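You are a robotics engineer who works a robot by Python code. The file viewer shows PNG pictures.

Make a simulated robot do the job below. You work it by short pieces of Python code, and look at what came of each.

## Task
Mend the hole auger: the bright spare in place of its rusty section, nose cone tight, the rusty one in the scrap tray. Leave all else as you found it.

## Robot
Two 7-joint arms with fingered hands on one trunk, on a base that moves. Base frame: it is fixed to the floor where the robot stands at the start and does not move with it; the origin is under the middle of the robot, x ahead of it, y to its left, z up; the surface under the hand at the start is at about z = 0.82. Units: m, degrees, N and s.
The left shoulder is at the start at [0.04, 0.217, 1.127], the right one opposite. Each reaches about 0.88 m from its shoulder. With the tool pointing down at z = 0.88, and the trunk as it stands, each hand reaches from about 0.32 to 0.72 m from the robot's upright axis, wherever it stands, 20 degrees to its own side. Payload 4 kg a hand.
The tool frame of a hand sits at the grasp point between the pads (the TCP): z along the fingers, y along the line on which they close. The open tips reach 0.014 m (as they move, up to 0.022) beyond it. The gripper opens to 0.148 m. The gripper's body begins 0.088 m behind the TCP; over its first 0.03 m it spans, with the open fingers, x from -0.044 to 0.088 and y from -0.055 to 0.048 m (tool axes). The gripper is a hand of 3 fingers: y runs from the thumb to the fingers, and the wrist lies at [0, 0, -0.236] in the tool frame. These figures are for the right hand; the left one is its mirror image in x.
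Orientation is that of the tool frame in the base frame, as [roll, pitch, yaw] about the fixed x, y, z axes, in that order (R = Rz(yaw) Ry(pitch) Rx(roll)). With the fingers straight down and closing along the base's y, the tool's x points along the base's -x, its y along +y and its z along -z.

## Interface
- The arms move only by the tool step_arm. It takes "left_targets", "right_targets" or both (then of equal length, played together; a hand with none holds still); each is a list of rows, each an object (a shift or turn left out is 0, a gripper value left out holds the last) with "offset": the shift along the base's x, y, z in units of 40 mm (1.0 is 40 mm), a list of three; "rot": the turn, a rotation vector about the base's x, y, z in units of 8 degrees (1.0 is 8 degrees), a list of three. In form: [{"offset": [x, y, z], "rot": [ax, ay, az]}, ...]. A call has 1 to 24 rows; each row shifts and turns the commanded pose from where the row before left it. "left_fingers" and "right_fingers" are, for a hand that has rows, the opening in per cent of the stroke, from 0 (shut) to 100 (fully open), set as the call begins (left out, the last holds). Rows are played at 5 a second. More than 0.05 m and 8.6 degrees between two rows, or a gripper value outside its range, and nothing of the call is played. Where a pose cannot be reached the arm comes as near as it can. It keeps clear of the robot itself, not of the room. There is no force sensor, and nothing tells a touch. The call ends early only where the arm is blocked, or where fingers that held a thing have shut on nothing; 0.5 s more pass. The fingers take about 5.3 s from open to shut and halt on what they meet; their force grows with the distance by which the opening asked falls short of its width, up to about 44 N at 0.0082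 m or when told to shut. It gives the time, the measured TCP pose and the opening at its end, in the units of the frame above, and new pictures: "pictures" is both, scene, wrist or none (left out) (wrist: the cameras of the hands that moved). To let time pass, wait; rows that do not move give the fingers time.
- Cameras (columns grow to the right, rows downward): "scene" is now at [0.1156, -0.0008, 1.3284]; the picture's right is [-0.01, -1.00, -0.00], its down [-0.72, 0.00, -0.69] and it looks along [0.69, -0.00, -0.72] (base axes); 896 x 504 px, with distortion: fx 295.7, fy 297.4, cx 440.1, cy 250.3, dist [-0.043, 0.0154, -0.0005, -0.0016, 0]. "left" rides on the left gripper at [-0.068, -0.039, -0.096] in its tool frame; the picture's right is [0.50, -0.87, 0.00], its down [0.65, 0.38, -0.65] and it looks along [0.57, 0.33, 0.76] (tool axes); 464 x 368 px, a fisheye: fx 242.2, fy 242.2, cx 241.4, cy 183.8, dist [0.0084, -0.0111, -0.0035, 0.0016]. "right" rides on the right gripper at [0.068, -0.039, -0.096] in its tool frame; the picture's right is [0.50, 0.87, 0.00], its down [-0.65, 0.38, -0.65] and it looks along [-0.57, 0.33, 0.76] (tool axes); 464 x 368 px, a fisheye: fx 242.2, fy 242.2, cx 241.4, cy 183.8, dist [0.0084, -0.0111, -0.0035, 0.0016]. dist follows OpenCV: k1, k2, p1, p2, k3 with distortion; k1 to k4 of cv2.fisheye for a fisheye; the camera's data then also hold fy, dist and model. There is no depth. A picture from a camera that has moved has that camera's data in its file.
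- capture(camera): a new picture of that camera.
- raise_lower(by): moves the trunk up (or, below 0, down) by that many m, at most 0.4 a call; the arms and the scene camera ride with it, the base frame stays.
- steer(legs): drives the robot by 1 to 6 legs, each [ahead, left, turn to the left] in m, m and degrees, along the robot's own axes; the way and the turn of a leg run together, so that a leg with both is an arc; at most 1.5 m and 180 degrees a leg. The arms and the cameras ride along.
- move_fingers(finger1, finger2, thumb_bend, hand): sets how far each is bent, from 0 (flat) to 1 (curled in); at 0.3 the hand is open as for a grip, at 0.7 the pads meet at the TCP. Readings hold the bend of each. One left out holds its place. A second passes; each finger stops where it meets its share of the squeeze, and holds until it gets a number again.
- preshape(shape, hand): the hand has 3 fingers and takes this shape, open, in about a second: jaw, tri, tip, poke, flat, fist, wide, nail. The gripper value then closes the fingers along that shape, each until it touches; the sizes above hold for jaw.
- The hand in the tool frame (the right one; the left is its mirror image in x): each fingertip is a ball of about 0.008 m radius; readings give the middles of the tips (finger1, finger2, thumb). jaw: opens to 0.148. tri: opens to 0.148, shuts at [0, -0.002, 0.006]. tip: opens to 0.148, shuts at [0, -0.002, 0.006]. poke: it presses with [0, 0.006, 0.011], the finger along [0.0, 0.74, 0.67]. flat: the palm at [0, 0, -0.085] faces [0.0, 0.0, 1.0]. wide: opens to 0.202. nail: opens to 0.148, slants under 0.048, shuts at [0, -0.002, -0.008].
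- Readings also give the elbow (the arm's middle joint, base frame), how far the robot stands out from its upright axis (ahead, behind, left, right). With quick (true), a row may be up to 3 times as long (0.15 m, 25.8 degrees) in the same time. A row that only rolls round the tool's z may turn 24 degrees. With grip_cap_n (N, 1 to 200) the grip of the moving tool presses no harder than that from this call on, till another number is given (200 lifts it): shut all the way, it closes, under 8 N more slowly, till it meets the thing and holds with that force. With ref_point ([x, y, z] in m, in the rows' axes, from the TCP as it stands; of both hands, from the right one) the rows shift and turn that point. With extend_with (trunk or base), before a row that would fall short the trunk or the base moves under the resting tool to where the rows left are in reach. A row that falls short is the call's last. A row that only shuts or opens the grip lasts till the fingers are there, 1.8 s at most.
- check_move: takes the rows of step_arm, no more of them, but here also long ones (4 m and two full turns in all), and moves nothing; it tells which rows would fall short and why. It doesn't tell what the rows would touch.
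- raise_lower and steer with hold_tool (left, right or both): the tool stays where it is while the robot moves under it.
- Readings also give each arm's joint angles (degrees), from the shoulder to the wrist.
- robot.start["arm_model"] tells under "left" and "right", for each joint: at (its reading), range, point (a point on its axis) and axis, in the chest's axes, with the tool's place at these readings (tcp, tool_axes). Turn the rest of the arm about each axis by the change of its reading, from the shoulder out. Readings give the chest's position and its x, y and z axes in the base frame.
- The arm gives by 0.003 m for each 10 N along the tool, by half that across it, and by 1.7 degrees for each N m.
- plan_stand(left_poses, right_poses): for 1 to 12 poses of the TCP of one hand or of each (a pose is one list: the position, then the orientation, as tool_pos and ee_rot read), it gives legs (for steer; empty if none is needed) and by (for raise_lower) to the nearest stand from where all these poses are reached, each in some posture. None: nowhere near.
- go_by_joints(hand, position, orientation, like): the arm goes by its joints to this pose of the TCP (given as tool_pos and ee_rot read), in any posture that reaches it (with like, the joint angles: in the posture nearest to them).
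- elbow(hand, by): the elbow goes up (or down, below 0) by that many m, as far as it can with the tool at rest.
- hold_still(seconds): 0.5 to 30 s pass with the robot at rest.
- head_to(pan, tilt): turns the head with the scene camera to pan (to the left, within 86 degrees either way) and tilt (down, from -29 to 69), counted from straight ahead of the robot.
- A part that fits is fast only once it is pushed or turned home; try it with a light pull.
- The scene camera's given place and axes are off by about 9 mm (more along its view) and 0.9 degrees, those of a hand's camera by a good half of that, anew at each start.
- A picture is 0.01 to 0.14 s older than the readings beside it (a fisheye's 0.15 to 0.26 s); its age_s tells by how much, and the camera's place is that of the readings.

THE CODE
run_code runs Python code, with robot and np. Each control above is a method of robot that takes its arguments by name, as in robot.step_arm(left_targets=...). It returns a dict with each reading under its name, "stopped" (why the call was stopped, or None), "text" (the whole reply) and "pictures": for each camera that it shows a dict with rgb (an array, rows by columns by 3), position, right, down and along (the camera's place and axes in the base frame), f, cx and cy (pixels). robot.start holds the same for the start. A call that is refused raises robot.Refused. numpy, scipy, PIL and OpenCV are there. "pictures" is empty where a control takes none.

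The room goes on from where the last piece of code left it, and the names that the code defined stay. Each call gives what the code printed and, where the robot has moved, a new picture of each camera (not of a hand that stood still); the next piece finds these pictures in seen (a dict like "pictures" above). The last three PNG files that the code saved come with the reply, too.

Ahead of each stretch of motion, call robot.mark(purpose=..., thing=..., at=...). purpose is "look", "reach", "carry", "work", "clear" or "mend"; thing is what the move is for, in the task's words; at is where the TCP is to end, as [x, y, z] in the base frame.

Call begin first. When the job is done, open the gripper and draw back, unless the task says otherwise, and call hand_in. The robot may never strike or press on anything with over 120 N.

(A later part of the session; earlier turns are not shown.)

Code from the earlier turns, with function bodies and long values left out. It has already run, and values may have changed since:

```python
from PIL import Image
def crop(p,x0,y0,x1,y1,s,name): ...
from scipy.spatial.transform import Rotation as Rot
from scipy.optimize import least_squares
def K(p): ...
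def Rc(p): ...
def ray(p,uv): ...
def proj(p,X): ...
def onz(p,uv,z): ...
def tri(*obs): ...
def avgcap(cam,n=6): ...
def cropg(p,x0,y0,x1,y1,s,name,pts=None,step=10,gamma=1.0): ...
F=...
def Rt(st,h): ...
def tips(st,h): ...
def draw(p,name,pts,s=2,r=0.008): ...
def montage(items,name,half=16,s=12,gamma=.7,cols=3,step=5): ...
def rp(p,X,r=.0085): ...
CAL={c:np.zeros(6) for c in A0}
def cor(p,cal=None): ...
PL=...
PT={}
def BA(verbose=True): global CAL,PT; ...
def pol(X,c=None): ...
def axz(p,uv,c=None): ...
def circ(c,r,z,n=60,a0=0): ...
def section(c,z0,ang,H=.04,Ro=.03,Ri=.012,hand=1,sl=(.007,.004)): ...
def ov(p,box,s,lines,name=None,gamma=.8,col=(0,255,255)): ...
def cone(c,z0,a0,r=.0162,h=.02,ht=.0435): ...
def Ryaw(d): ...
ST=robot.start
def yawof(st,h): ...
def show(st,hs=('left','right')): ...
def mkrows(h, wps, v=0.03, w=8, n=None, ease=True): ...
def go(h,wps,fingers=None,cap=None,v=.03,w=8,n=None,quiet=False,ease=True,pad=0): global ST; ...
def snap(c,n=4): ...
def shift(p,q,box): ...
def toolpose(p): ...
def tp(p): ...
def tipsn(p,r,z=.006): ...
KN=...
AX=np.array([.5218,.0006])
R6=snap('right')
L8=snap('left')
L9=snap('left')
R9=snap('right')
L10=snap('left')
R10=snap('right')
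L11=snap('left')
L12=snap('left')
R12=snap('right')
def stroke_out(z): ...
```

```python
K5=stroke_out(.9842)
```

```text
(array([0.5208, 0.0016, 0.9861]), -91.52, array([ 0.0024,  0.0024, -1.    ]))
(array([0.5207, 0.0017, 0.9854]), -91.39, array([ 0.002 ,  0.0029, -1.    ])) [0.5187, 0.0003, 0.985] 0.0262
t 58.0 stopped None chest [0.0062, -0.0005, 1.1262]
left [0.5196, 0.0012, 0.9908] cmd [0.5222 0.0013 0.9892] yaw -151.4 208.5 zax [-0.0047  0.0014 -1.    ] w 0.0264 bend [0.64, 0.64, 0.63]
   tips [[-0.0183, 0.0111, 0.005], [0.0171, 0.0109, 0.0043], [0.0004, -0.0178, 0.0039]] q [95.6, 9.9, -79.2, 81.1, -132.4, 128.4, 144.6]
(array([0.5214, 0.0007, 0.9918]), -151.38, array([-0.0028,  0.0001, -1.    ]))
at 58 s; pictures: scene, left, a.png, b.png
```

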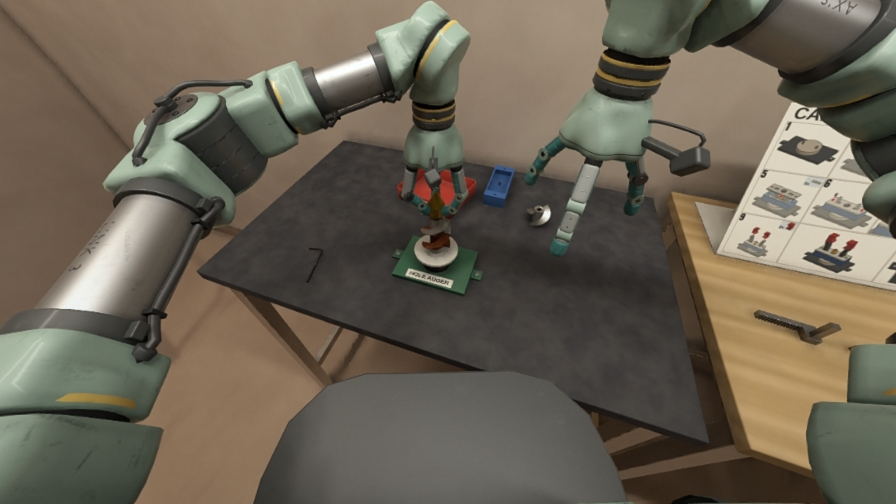

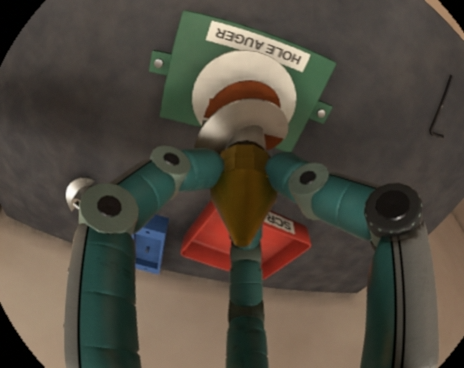

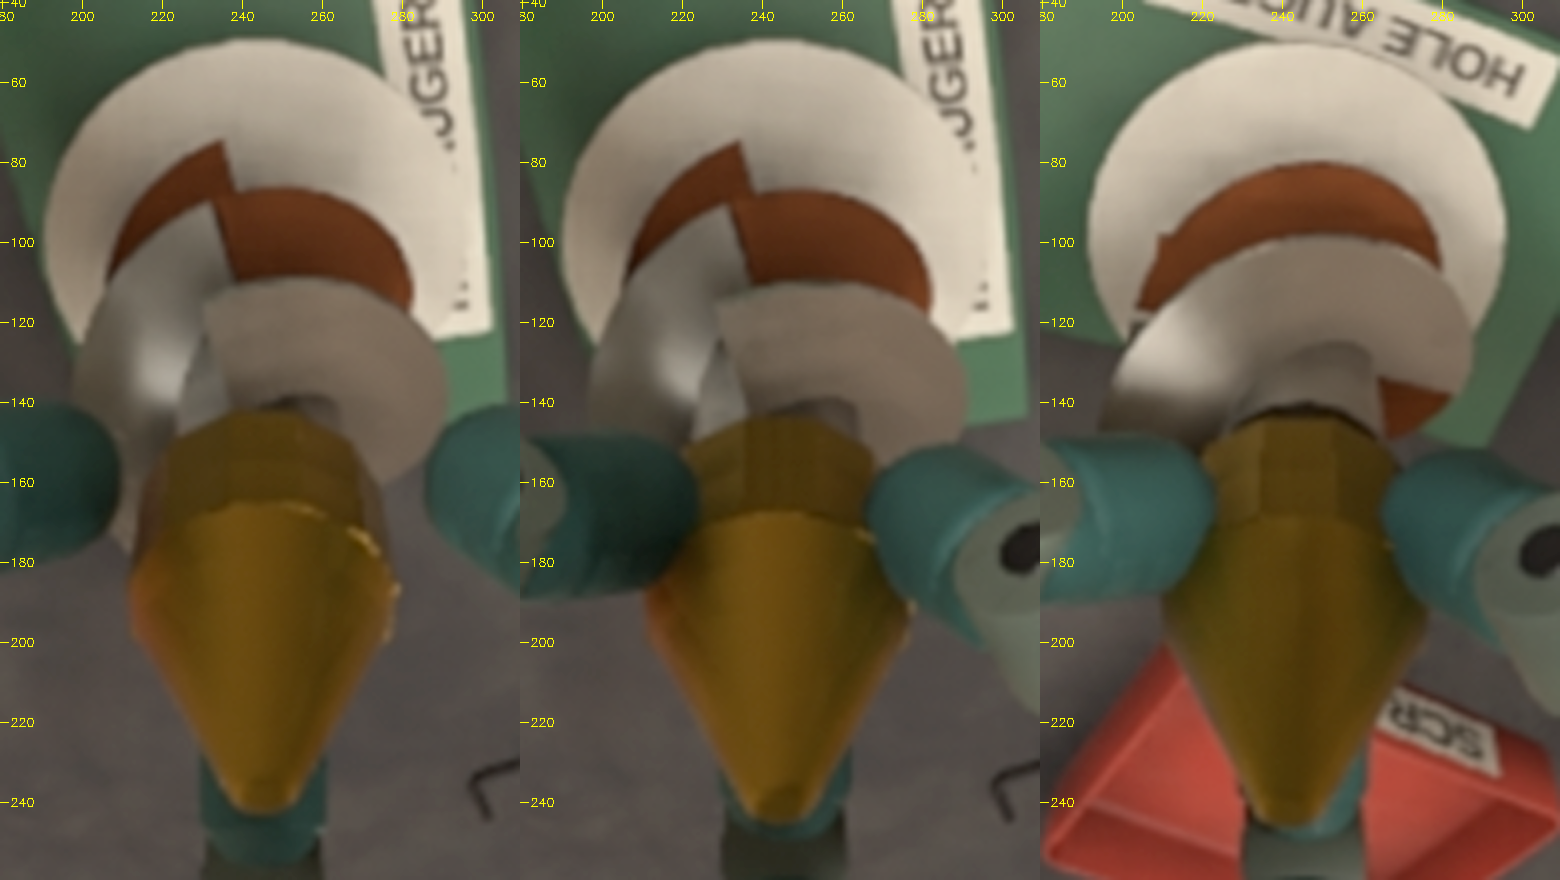

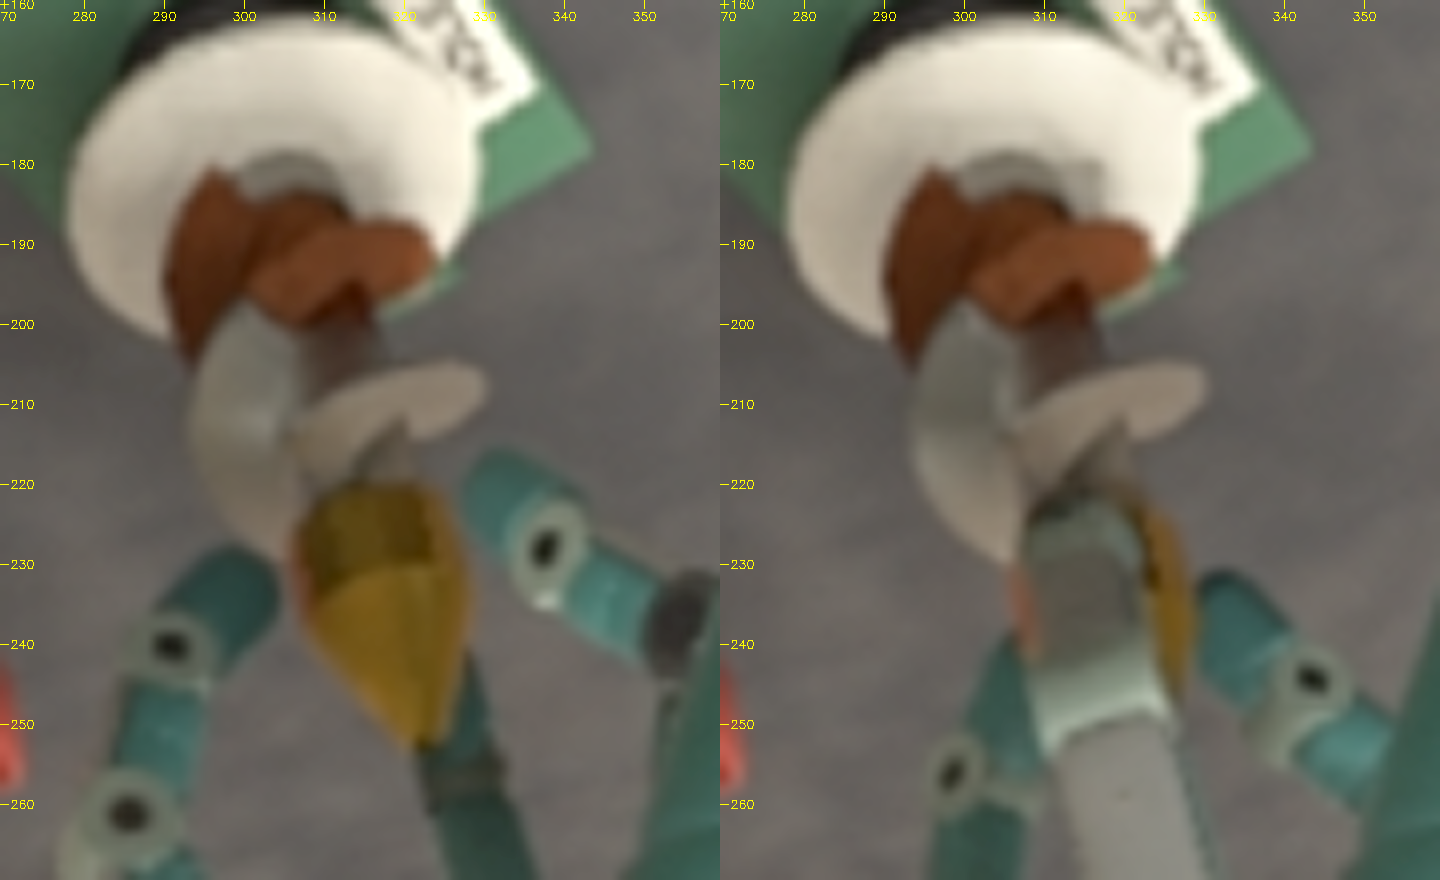

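```python
robot.mark(purpose='carry',thing='nose cone',at=[.44,.205,1.02])
go('left',[(.5222,.0013,1.028,208.5)],v=.01)
L13=snap('left');R13=snap('right');S13=snap('scene');print(tp(L13))
ov(cor(L13),(170,20,320,260),4,[],'a.png')
Image.fromarray(np.hstack([ov(cor(R13),(270,180,360,290),8,[]),ov(cor(S13),(390,160,480,270),8,[])])).save('b.png')
```

```text
t 59.5 stopped None chest [0.0061, -0.0007, 1.1258]
left [0.5195, 0.0015, 1.0291] cmd [0.5222 0.0013 1.028 ] yaw -151.5 208.5 zax [-0.0047  0.0014 -1.    ] w 0.0264 bend [0.64, 0.64, 0.63]
   tips [[-0.0183, 0.0111, 0.005], [0.0171, 0.0109, 0.0043], [0.0004, -0.0178, 0.0039]] q [99.6, 9.1, -78.1, 78.0, -132.2, 132.7, 140.5]
(array([0.5206, 0.0018, 1.0292]), -151.5, array([-0.0022,  0.0015, -1.    ]))
at 60 s; pictures: scene, left, a.png, b.png
```

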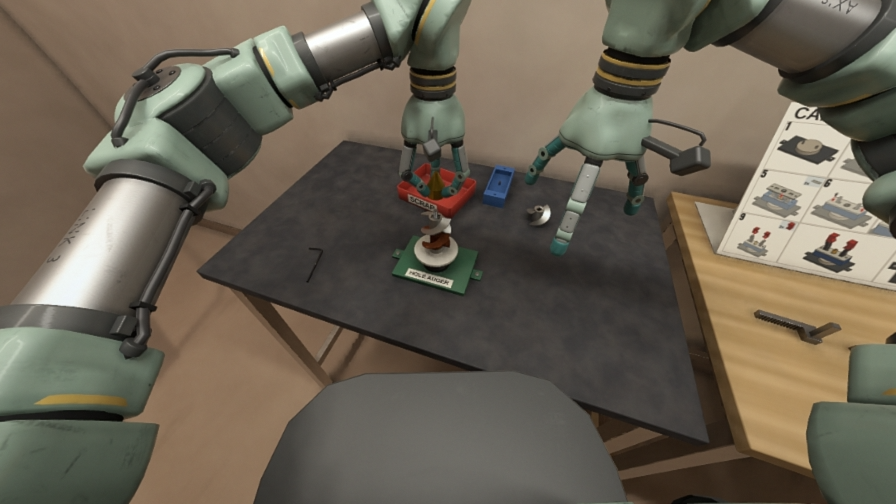

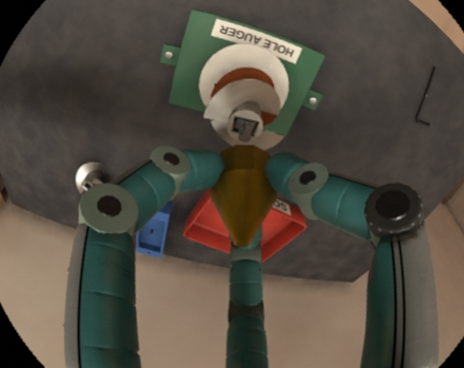

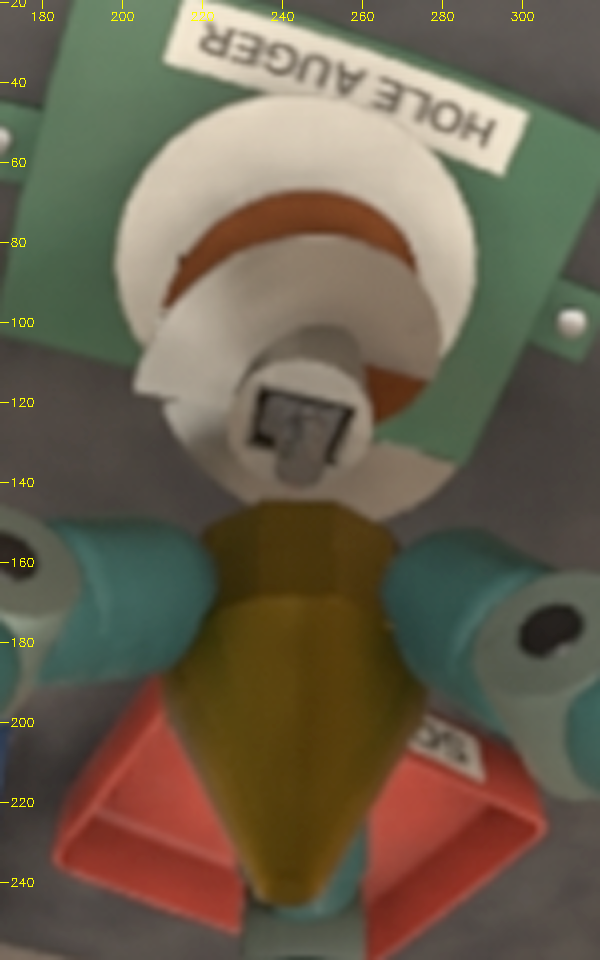

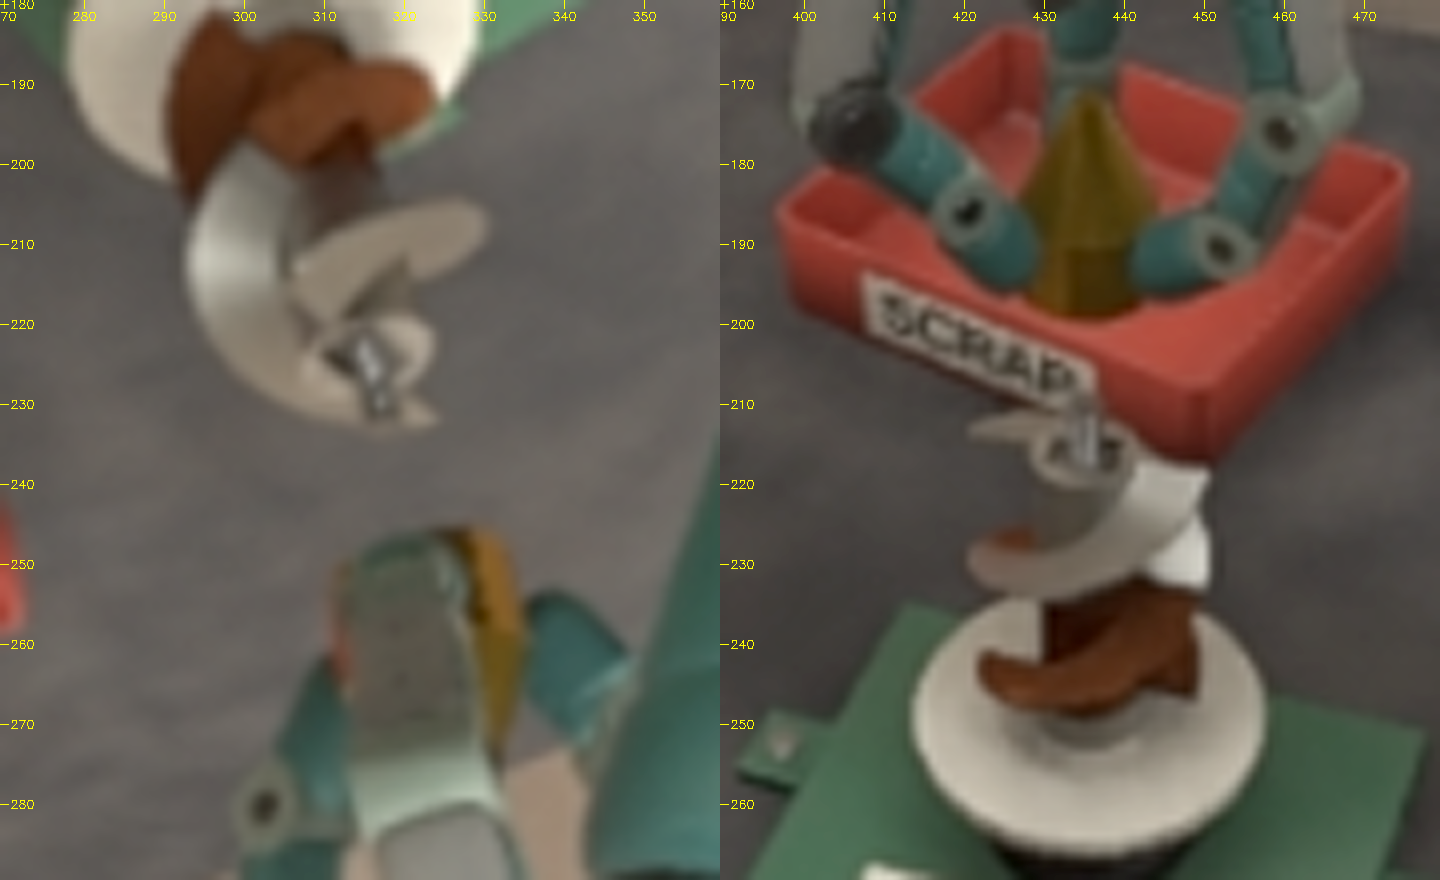

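```python
go('left',[(.44,.215,1.0,172)])
robot.mark(purpose='reach',thing='upper bright section',at=[AX[0],AX[1],.963])
rows,_=mkrows('right',[(AX[0],AX[1],1.012,134)])
print(robot.check_move(right_targets=rows)['text'])
go('right',[(AX[0],AX[1],1.012,134)],fingers=48,cap=20)
L14=snap('left');R14=snap('right');S14=snap('scene');print(tp(R14))
def stack(a1=72,a2=72): return section(AX,.887,a1,H=.038,Ro=.029,Ri=.012)+section(AX,.925,a2,H=.038,Ro=.029,Ri=.012)+[circ(AX,.045,.873)]
Image.fromarray(np.hstack([ov(cor(R14),(180,30,305,180),6,m) for m in (stack(),[])])).save('a.png')
```

```text
t 62.0 stopped None chest [0.005, -0.0, 1.1264]
left [0.4373, 0.2154, 1.0026] cmd [0.44  0.215 1.   ] yaw 172.1 172.0 zax [-0.0035  0.0005 -1.    ] w 0.0266 bend [0.64, 0.64, 0.63]
   tips [[-0.0183, 0.0111, 0.005], [0.0171, 0.0109, 0.0043], [0.0004, -0.0178, 0.0039]] q [99.7, 45.9, -81.0, 113.5, -122.6, 127.3, 106.3]
every row is in reach
right fingertips at the last pose, as now bent (base frame): [[0.54, -0.078, 1.008], [0.441, 0.024, 1.008], [0.579, 0.058, 1.008]]
t 66.9 stopped None chest [0.0055, 0.0019, 1.1258]
right [0.5189, 0.0021, 1.0129] cmd [0.5218 0.0006 1.012 ] yaw 133.7 134.0 zax [-0.0013 -0.0037 -1.    ] w 0.0708 bend [0.51, 0.51, 0.51]
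   tips [[0.037, 0.0217, 0.0059], [-0.0369, 0.0215, 0.0053], [-0.0003, -0.0431, 0.0057]] q [108.2, 9.6, -95.3, 79.2, -108.5, 111.5, -11.0]
(array([0.5207, 0.0016, 1.0135]), 133.73, array([-0.0019, -0.0063, -1.    ]))
at 67 s; pictures: scene, right, left, a.png
```

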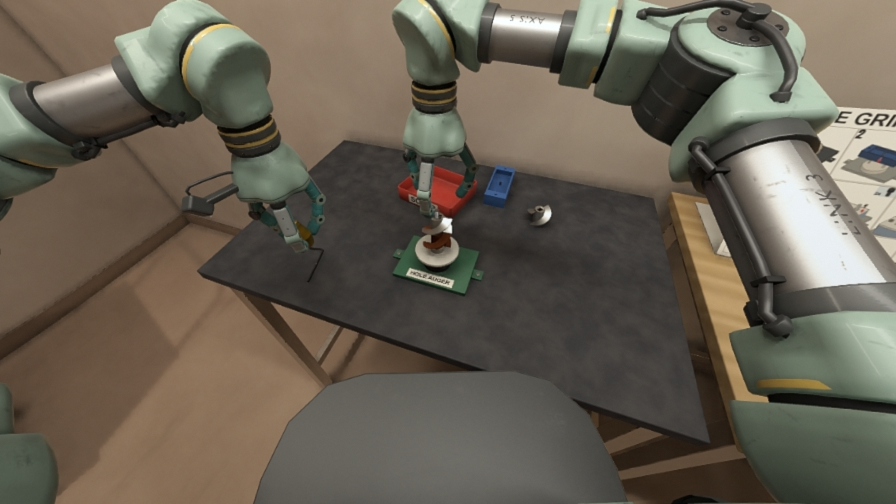

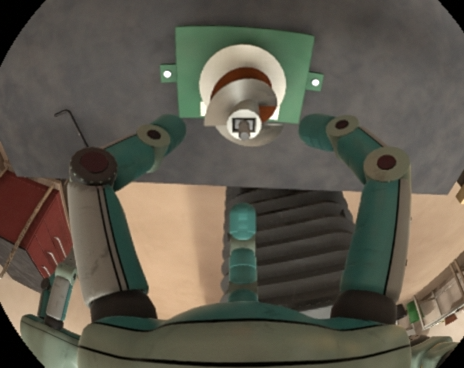

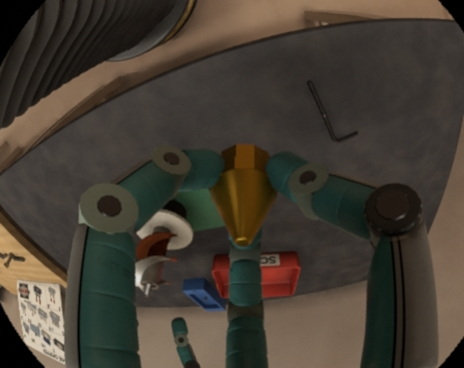

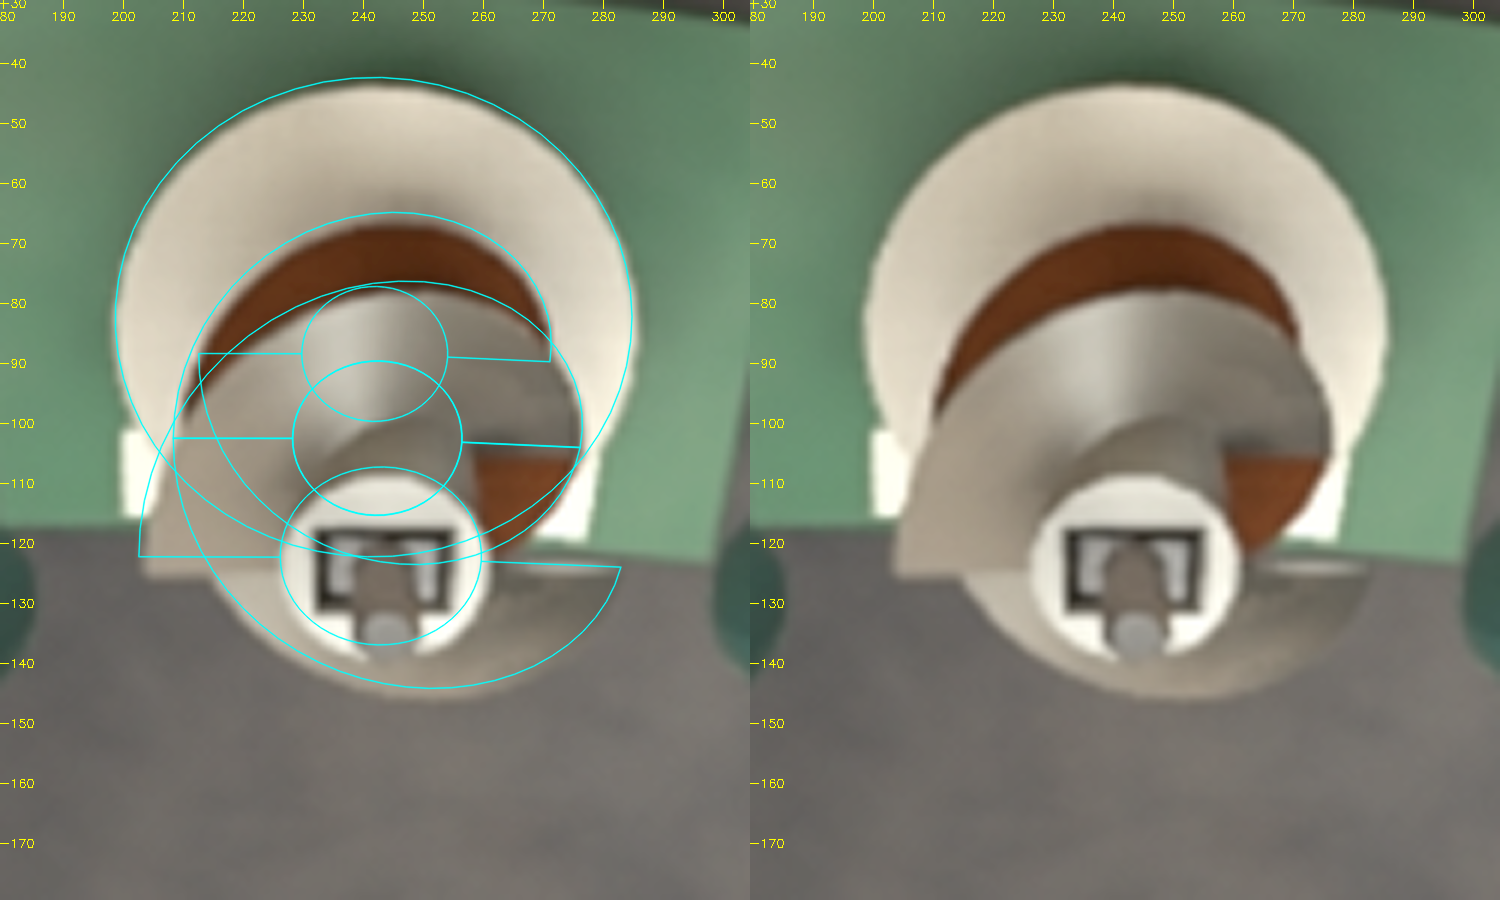

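```python
names=['boltL','boltR','cornFR','cornNR','cornNL','lblNL','lblNR','key1']
montage([(R14,proj(cor(R14),PT[n])) for n in names]+[(R14,(175.5,26.5)),(R14,(243.7,135.3))],'a.png',half=10,s=13,cols=5)
names=['boltL','boltR','cornFR','cornNR','cornNL','lblNL','lblFL','lblNR','lblFR','key1','key2','bluehole2']
montage([(L13,proj(cor(L13),PT[n])) for n in names]+[(L13,(244,136.5)),(R13,(317.3,230)),(S13,(434.8,209.5))],'b.png',half=10,s=13,cols=5)
for p,ns in((R14,['boltL','boltR','cornFR','cornNR','cornNL','lblNL','lblNR','key1']),(L13,names)): print({n:proj(cor(p),PT[n]).round(1).tolist() for n in ns})
T14=tipsn(R14,.043)
montage([(R14,proj(cor(R14),X),rp(cor(R14),X,.008)) for X in T14],'c.png',half=24,s=9);print(proj(cor(R14),T14))
```

```text
{'boltL': [167.0, 72.9], 'boltR': [315.1, 81.1], 'cornFR': [314.3, 34.4], 'cornNR': [298.3, 121.9], 'cornNL': [178.7, 116.2], 'lblNL': [200.0, 114.7], 'lblNR': [277.1, 118.3], 'key1': [54.7, 114.4]}
{'boltL': [312.4, 101.0], 'boltR': [167.9, 55.2], 'cornFR': [167.2, 103.0], 'cornNR': [190.4, 10.2], 'cornNL': [324.9, 56.2], 'lblNL': [302.1, 48.4], 'lblFL': [294.8, 64.4], 'lblNR': [215.8, 18.6], 'lblFR': [210.1, 35.8], 'key1': [428.1, 124.8], 'key2': [433.2, 66.1], 'bluehole2': [149.0, 252.9]}
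[[312.85543267 127.9425191 ]
 [242.77586215 211.37835345]
 [172.64363705 128.26901857]]
at 67 s; pictures: a.png, b.png, c.png
```

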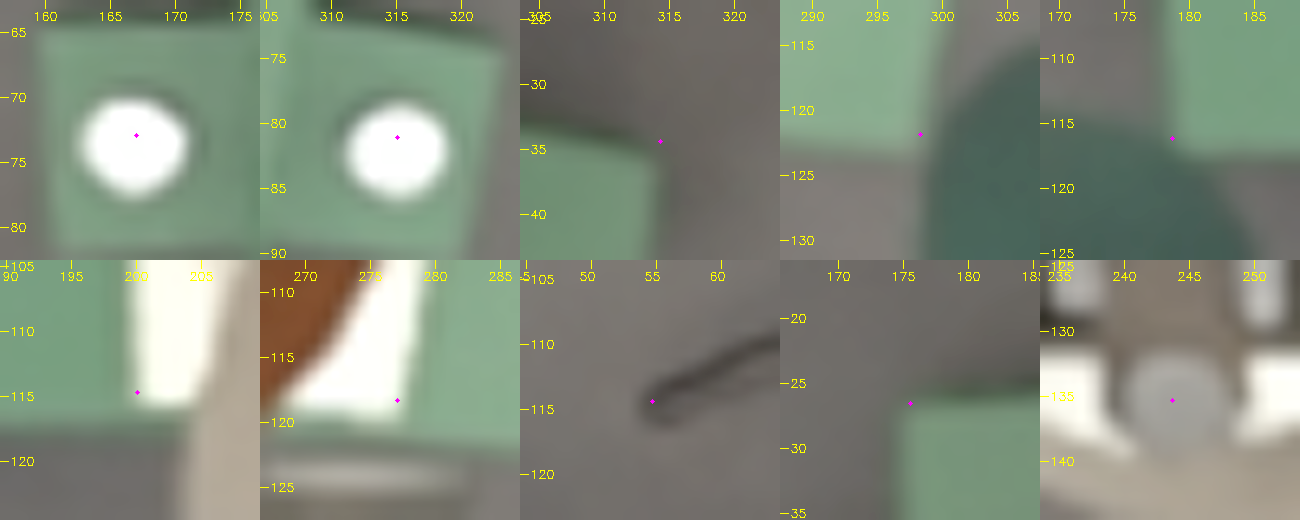

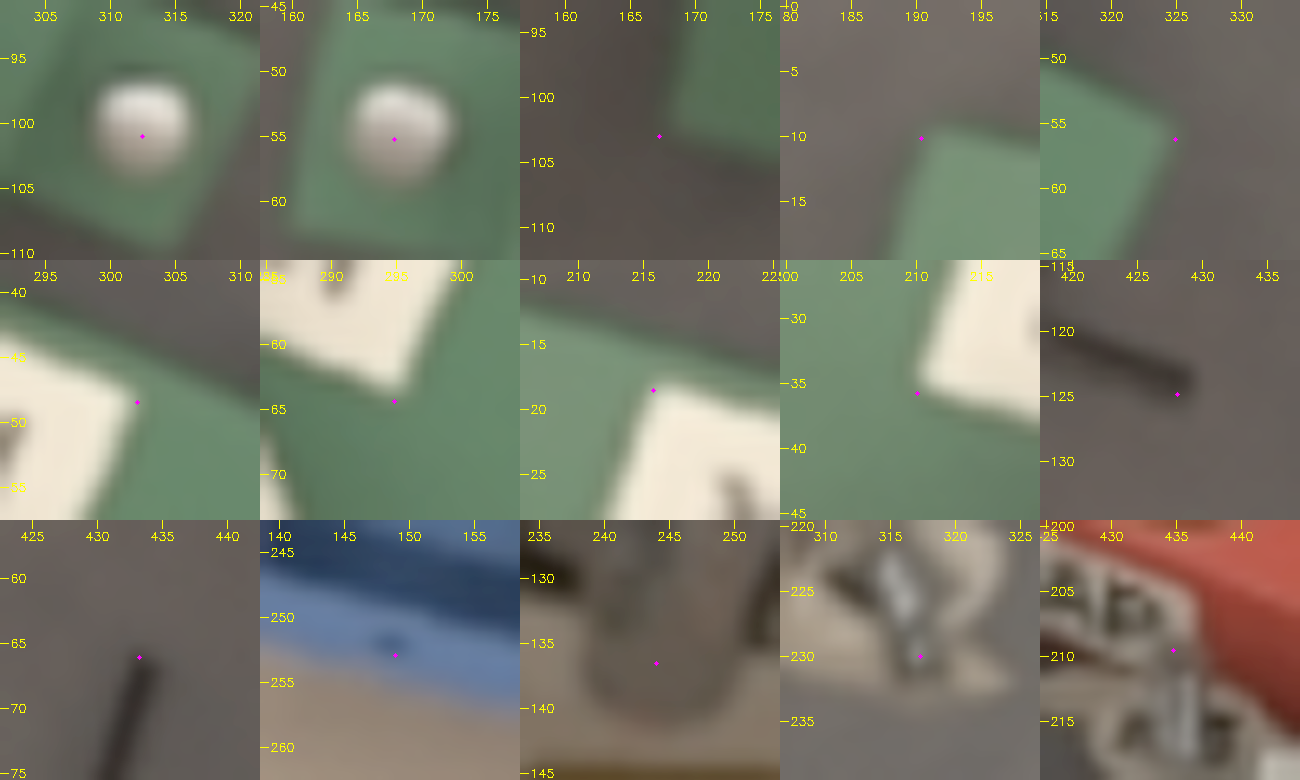

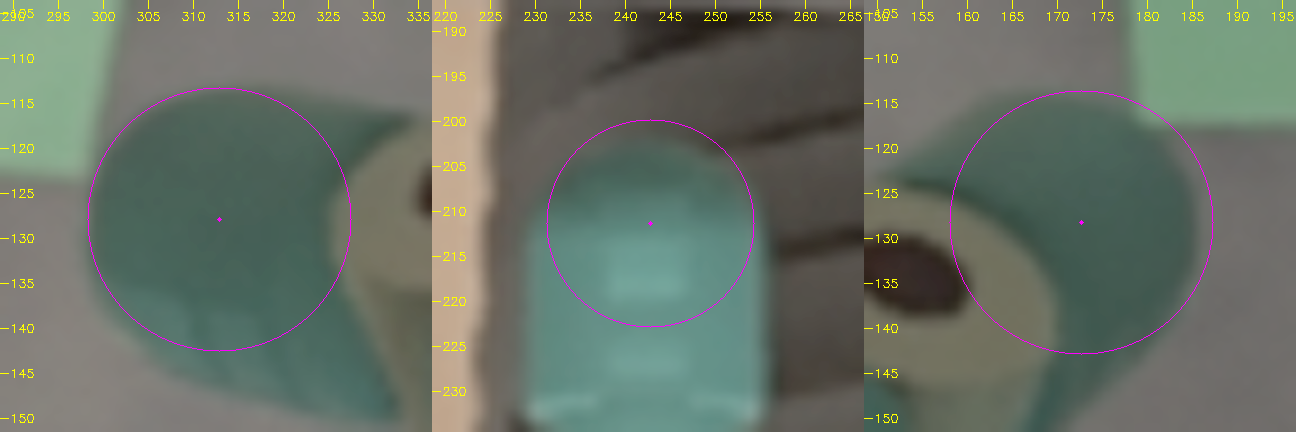

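```python
for k,u in {'boltL':(166.8,73.8),'boltR':(315.1,82.1),'cornFR':(314.3,35.8),'cornNR':(298.4,122.9),'cornNL':(178.6,117.4),'lblNL':(200,115.8),'lblNR':(277.2,119.8),'key1':(54.6,115.2)}.items(): F[k].append((R14,u))
for k,u in {'boltL':(312.6,100.4),'boltR':(168.3,54.8),'cornFR':(167.8,102.8),'cornNR':(190.8,9.2),'cornNL':(325.1,55.2),'lblNL':(302,47.6),'lblFL':(295.3,63.6),'lblNR':(215.9,17.7),'lblFR':(210,35.1),'key1':(428.9,124.2),'key2':(433.7,66.2),'bluehole2':(148.7,252.1)}.items(): F[k].append((L13,u))
F['stud']=[(R14,(244,135.2)),(L13,(244.1,136.6),1),(R13,(317,229.8),.7),(S13,(435,210.3),1)]
KN+=[(R14,T14[0],(312.8,129.5),2.5),(R14,T14[1],(242.5,213.5),2.5),(R14,T14[2],(171.3,129.5),2.5)]
DP={}
def cor(p,cal=None,dp=None):
    v=(cal or CAL)[p['cam']]+(DP if dp is None else dp).get(id(p),0); R0=Rc(p)
    U,_,Vt=np.linalg.svd(R0);R0=U@Vt
    R1=R0@Rot.from_rotvec(v[:3]).as_matrix()
    q=dict(p);q['position']=p['position']+R0@v[3:];q['right'],q['down'],q['along']=R1.T;return q
def BA(verbose=True):
    global CAL,PT,DP
    names=list(F); cams=['scene','left','right']
    pics=list({id(o[0]) for n in names for o in F[n]}|{id(k[0]) for k in KN})
    for n in names:
        if n not in PT: PT[n]=tri(*[(cor(o[0]),o[1]) for o in F[n]])[0]
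    N=18+3*len(names)
    x0=np.r_[np.concatenate([CAL[c] for c in cams]),np.concatenate([PT[n] for n in names]),np.zeros(6*len(pics))]
    def un(x): return {c:x[6*i:6*i+6] for i,c in enumerate(cams)},{n:x[18+3*i:21+3*i] for i,n in enumerate(names)},{k:x[N+6*i:N+6*i+6] for i,k in enumerate(pics)}
    def res(x):
        cal,pt,dp=un(x);r=[];cache={}
        def C(p):
            if id(p) not in cache: cache[id(p)]=cor(p,cal,dp)
            return cache[id(p)]
        for n in names:
            for o in F[n]: r+=list((proj(C(o[0]),pt[n])-o[1])/(o[2] if len(o)>2 else (1 if 'tray' in n else .35)))
        for p,X,u,s in KN: r+=list((proj(cor(p,cal,{}) if s>2 else C(p),X)-u)/(1.5 if s>2 else 1))
        for g in PL.values():
            z=np.array([pt[n][2] for n in g]); r+=list((z-z.mean())/.0005)
        r+=[(pt[k][2]-pt['tNL'][2]-.002)/.001 for k in('key1','key2')]
        r+=list((pt['stud']-pt['tip'])[:2]/.0003)+list((pt['stud']-(pt['boltL']+pt['boltR'])/2)[:2]/.0003)
        for c in cams: r+=list(cal[c][:3]/np.radians(1.5))+list(cal[c][3:]/.012)
        for k in pics: r+=list(dp[k][:3]/np.radians(.08))+list(dp[k][3:]/.0006)
        return np.array(r)
    s=least_squares(res,x0,loss='soft_l1',f_scale=2,x_scale=0.001)
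    CAL,PT,d=un(s.x);DP.update(d); sd=np.sqrt(np.diag(np.linalg.inv(s.jac.T@s.jac))); sc,sp,_=un(sd)
    print('rms',np.sqrt(np.mean(s.fun**2)))
    for c in cams: print(c,np.degrees(CAL[c][:3]).round(2),(CAL[c][3:]*1e3).round(1),'sd',np.degrees(sc[c][:3]).round(2),(sc[c][3:]*1e3).round(1))
    for n in names: print(n,PT[n].round(4),(sp[n]*1e3).round(1))
BA()
AX=PT['stud'][:2].copy()
q=cor(R14)
print('hub top',axz(q,(243.6,123.8)),axz(cor(L13),(244.5,124.5)))
for z in(.962,.964):
  a,b=onz(q,[(202.7,125.6),(283.3,123.7)],z);print(z,(a+b)/2,np.linalg.norm(a-b),np.degrees(np.arctan2(*(a-b)[1::-1])))
  a,b=onz(cor(L13),[(202.5,117.3),(284,135)],z);print(z,(a+b)/2,np.linalg.norm(a-b),np.degrees(np.arctan2(*(a-b)[1::-1])))
b=onz(q,[(231.5,117),(255.5,117),(255,132),(231.5,132),(226,124),(261.3,124)],.963);print(np.linalg.norm(np.diff(b,axis=0),axis=1))
ov(cor(L14),(125,200,205,305),9,stack(74,75),'a.png')
```

```text
rms 0.4662153319647791
scene [-1.49  0.62  0.58] [-1.3  7.4 -2.5] sd [0.15 0.15 0.12] [1.4 1.3 1.2]
left [ 0.09 -0.04 -0.26] [-2.9 -7.4 13.2] sd [0.11 0.12 0.11] [0.4 0.4 0.5]
right [-0.5  -0.03  0.18] [-0.4  3.6 -8.4] sd [0.12 0.11 0.11] [0.5 0.5 0.6]
tip [0.5209 0.0004 1.0068] [0.5 0.4 0.7]
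boltR [ 0.4895 -0.0858  0.8285] [0.5 0.4 0.9]
boltL [0.5524 0.0866 0.8288] [0.5 0.5 0.9]
cornNR [ 0.4388 -0.054   0.8325] [0.5 0.4 0.9]
cornFR [ 0.5495 -0.0944  0.8322] [0.5 0.5 0.9]
cornNL [0.4926 0.0951 0.8323] [0.5 0.5 0.9]
lblNL [0.4855 0.067  0.833 ] [0.4 0.4 0.9]
lblFL [0.5053 0.0599 0.8327] [0.5 0.5 0.9]
lblNR [ 0.4512 -0.0273  0.8327] [0.4 0.4 0.9]
lblFR [ 0.4708 -0.0347  0.8325] [0.5 0.4 0.9]
spare [ 0.6622 -0.2534  0.8593] [1.5 1.  1.6]
sp_end1 [ 0.6787 -0.2786  0.8588] [1.6 1.2 1.7]
bluehole [ 0.7313 -0.1553  0.8514] [1.7 0.9 1.6]
bluehole2 [ 0.8518 -0.2016  0.8515] [2.3 1.2 1.6]
trayNR [ 0.666  -0.0348  0.8606] [3.5 2.  2.8]
trayFR [ 0.7777 -0.1093  0.8606] [3.8 1.4 2.8]
trayFL [0.8668 0.0262 0.8606] [5.4 2.6 2.8]
trayNL [0.757  0.1006 0.8607] [3.7 2.3 2.8]
tNL [0.5156 0.5297 0.8203] [1.3 1.7 1.3]
tFL [1.0894 0.3182 0.8201] [3.1 2.4 1.4]
tFR [ 0.75   -0.6115  0.8202] [2.5 2.6 1.4]
tNR [ 0.1732 -0.4015  0.8202] [1.3 2.  1.4]
key1 [0.5745 0.2954 0.8227] [0.8 1.  1.2]
key2 [0.4792 0.271  0.8228] [0.7 0.9 1.2]
stud [0.5208 0.0003 0.977 ] [0.4 0.4 0.8]
hub top (0.0, -104.4, 0.9605) (0.0003, 90.0, 0.9608)
0.962 [0.52147219 0.00056249 0.962     ] 0.05841711767235787 74.95719799005627
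0.962 [0.52121662 0.00040471 0.962     ] 0.05791135503127925 -104.98943503653236
0.964 [0.52246937 0.00030037 0.964     ] 0.057669294694526 74.95719799005629
0.964 [0.52019841 0.00040838 0.964     ] 0.0571337553396111 -104.98943503653234
[0.01684472 0.01219694 0.01711987 0.00764641 0.02522019]
at 67 s; pictures: a.png
```

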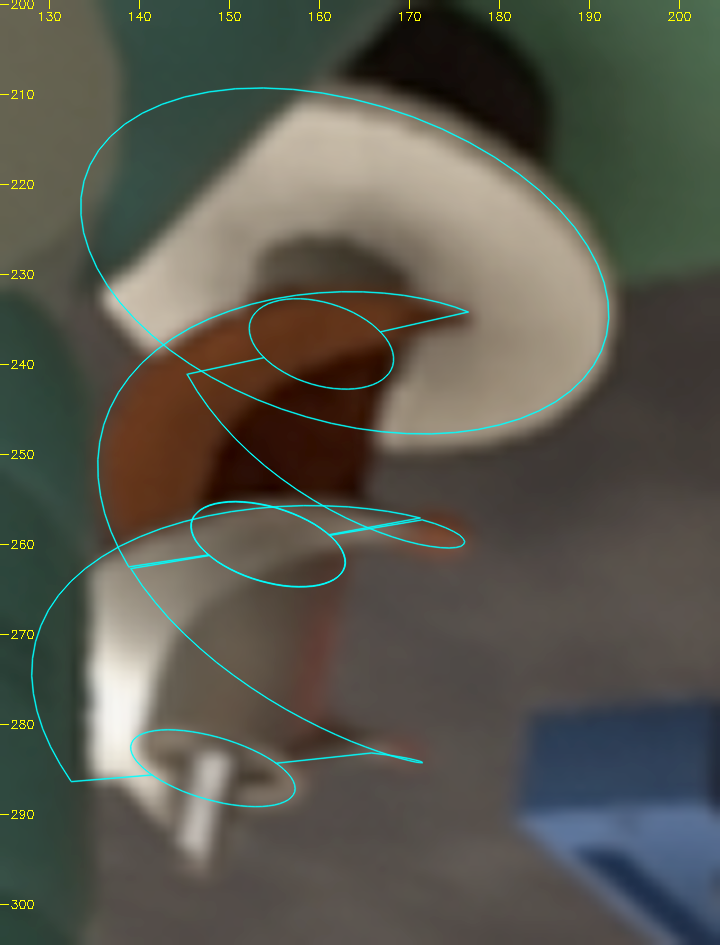

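```python
go('right',[(.5219,-.0006,.9598,137.2)],v=.015)
R15=snap('right');L15=snap('left');print(tp(R15))
def stack(a1=74,a2=75): return section(AX,.8855,a1,H=.038,Ro=.029,Ri=.0125)+section(AX,.9235,a2,H=.038,Ro=.029,Ri=.0125)+[circ(AX,.045,.873)]
def ball(p,X,r=.008):
    d=X-p['position'];d/=np.linalg.norm(d);a=np.cross(d,[0,0,1.]);a/=np.linalg.norm(a);b=np.cross(d,a);t=np.linspace(0,2*np.pi,40)
    return X+r*(np.outer(np.cos(t),a)+np.outer(np.sin(t),b))
Tg=tipsn(R15,[.0205,.0205,.037])
Image.fromarray(np.hstack([ov(cor(R15),(170,60,320,240),5,m) for m in (stack()+[ball(cor(R15),X) for X in Tg],[])])).save('a.png')
ov(cor(L15),(125,220,215,325),9,stack()+[ball(cor(L15),X) for X in tipsn(R15,.043)],'b.png')
```

```text
t 68.5 stopped None chest [0.0055, 0.0019, 1.1258]
right [0.5207, -0.0001, 0.9625] cmd [ 0.5219 -0.0006  0.9598] yaw 137.3 137.2 zax [-0.0036 -0.0038 -1.    ] w 0.0708 bend [0.51, 0.51, 0.51]
   tips [[0.037, 0.0217, 0.0059], [-0.0369, 0.0215, 0.0053], [-0.0003, -0.0431, 0.0057]] q [103.1, 10.3, -96.6, 82.1, -110.6, 106.5, -10.2]
(array([0.5213, 0.0013, 0.9619]), 137.16, array([-0.0008, -0.0057, -1.    ]))
at 69 s; pictures: scene, right, a.png, b.png
```

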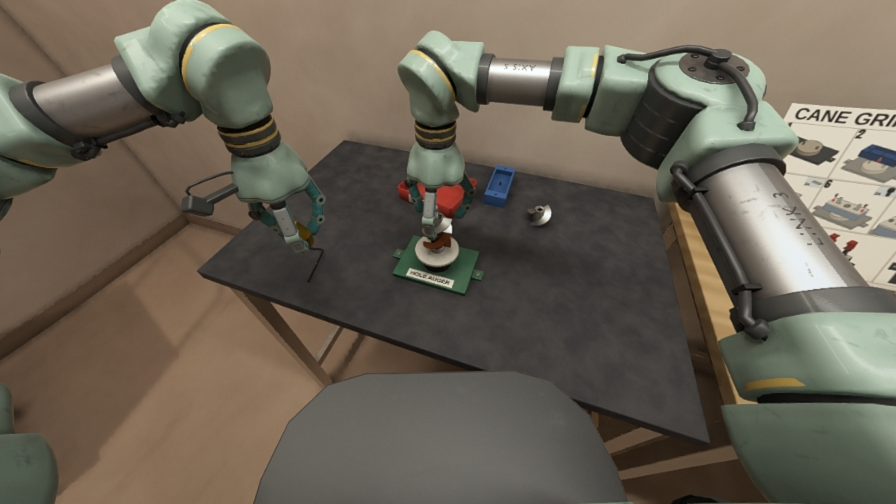

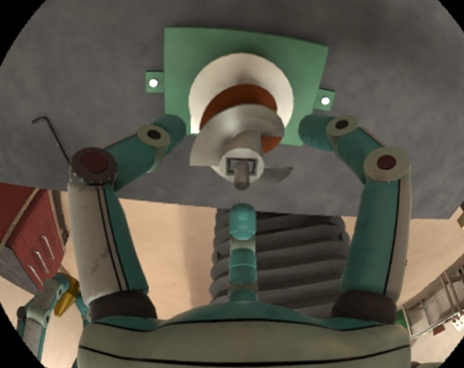

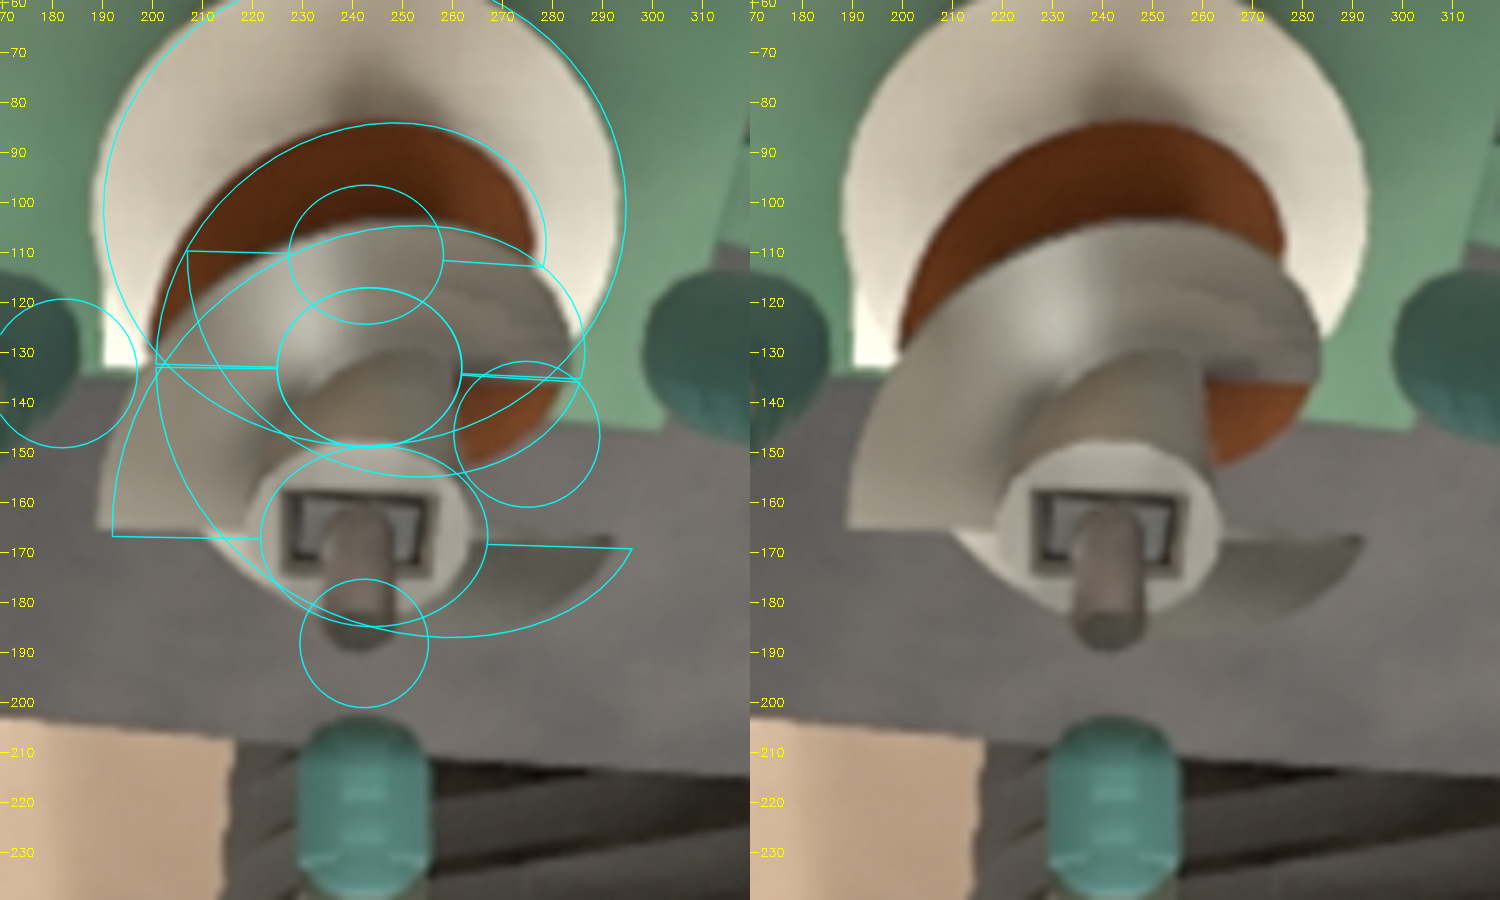

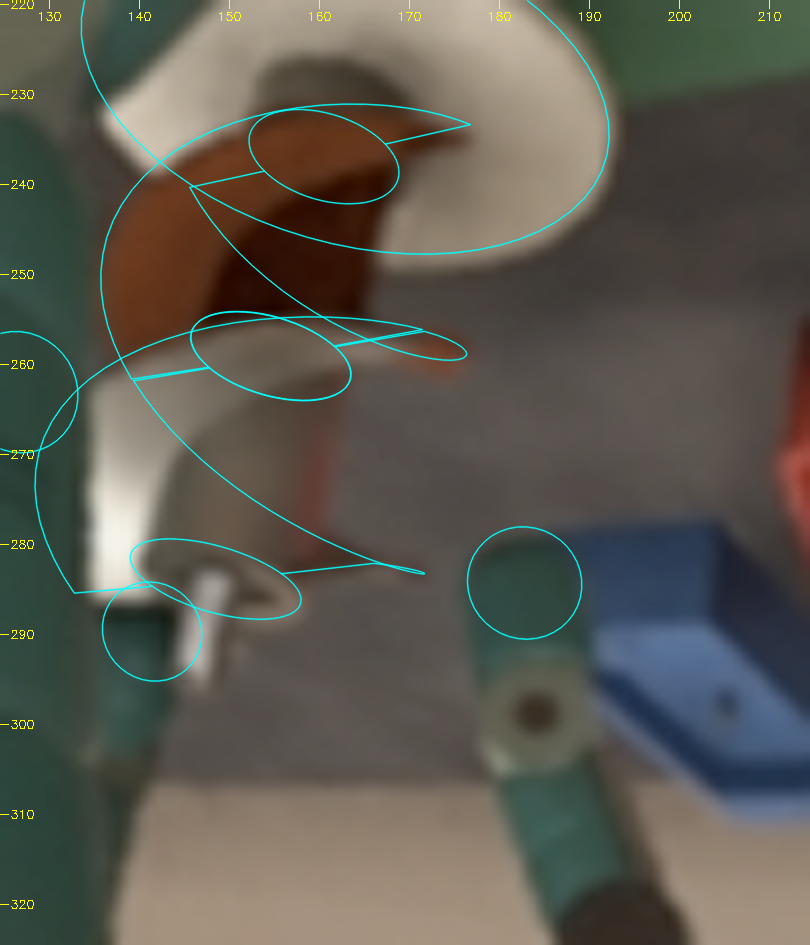

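```python
def mf(a=None,b=None,c=None,h='right'):
    global ST
    kw={k:v for k,v in dict(finger1=a,finger2=b,thumb_bend=c).items() if v is not None}
    ST=robot.move_fingers(hand=h,**kw); t=np.array(ST[h+'_fingertips'])
    print('stopped',ST['stopped'],'bend',ST[h+'_bend'],'r',np.hypot(t[:,0],t[:,1]).round(4),'z',t[:,2],ST[h+'_tool_pos'])
mf(.605,.605,.518)
R16=snap('right');L16=snap('left');print(tp(R16))
Image.fromarray(np.hstack([ov(cor(R16),(160,60,320,240),5,[]),ov(cor(L16),(125,220,215,320),9,[])])).save('a.png')
```

```text
stopped None bend [0.6, 0.6, 0.51] r [0.0275 0.0282 0.0431] z [0.0059 0.0067 0.0057] [0.5208, 0.0, 0.9625]
(array([0.5214, 0.0015, 0.9619]), 137.22, array([-0.0013, -0.0057, -1.    ]))
at 70 s; pictures: scene, right, a.png
```

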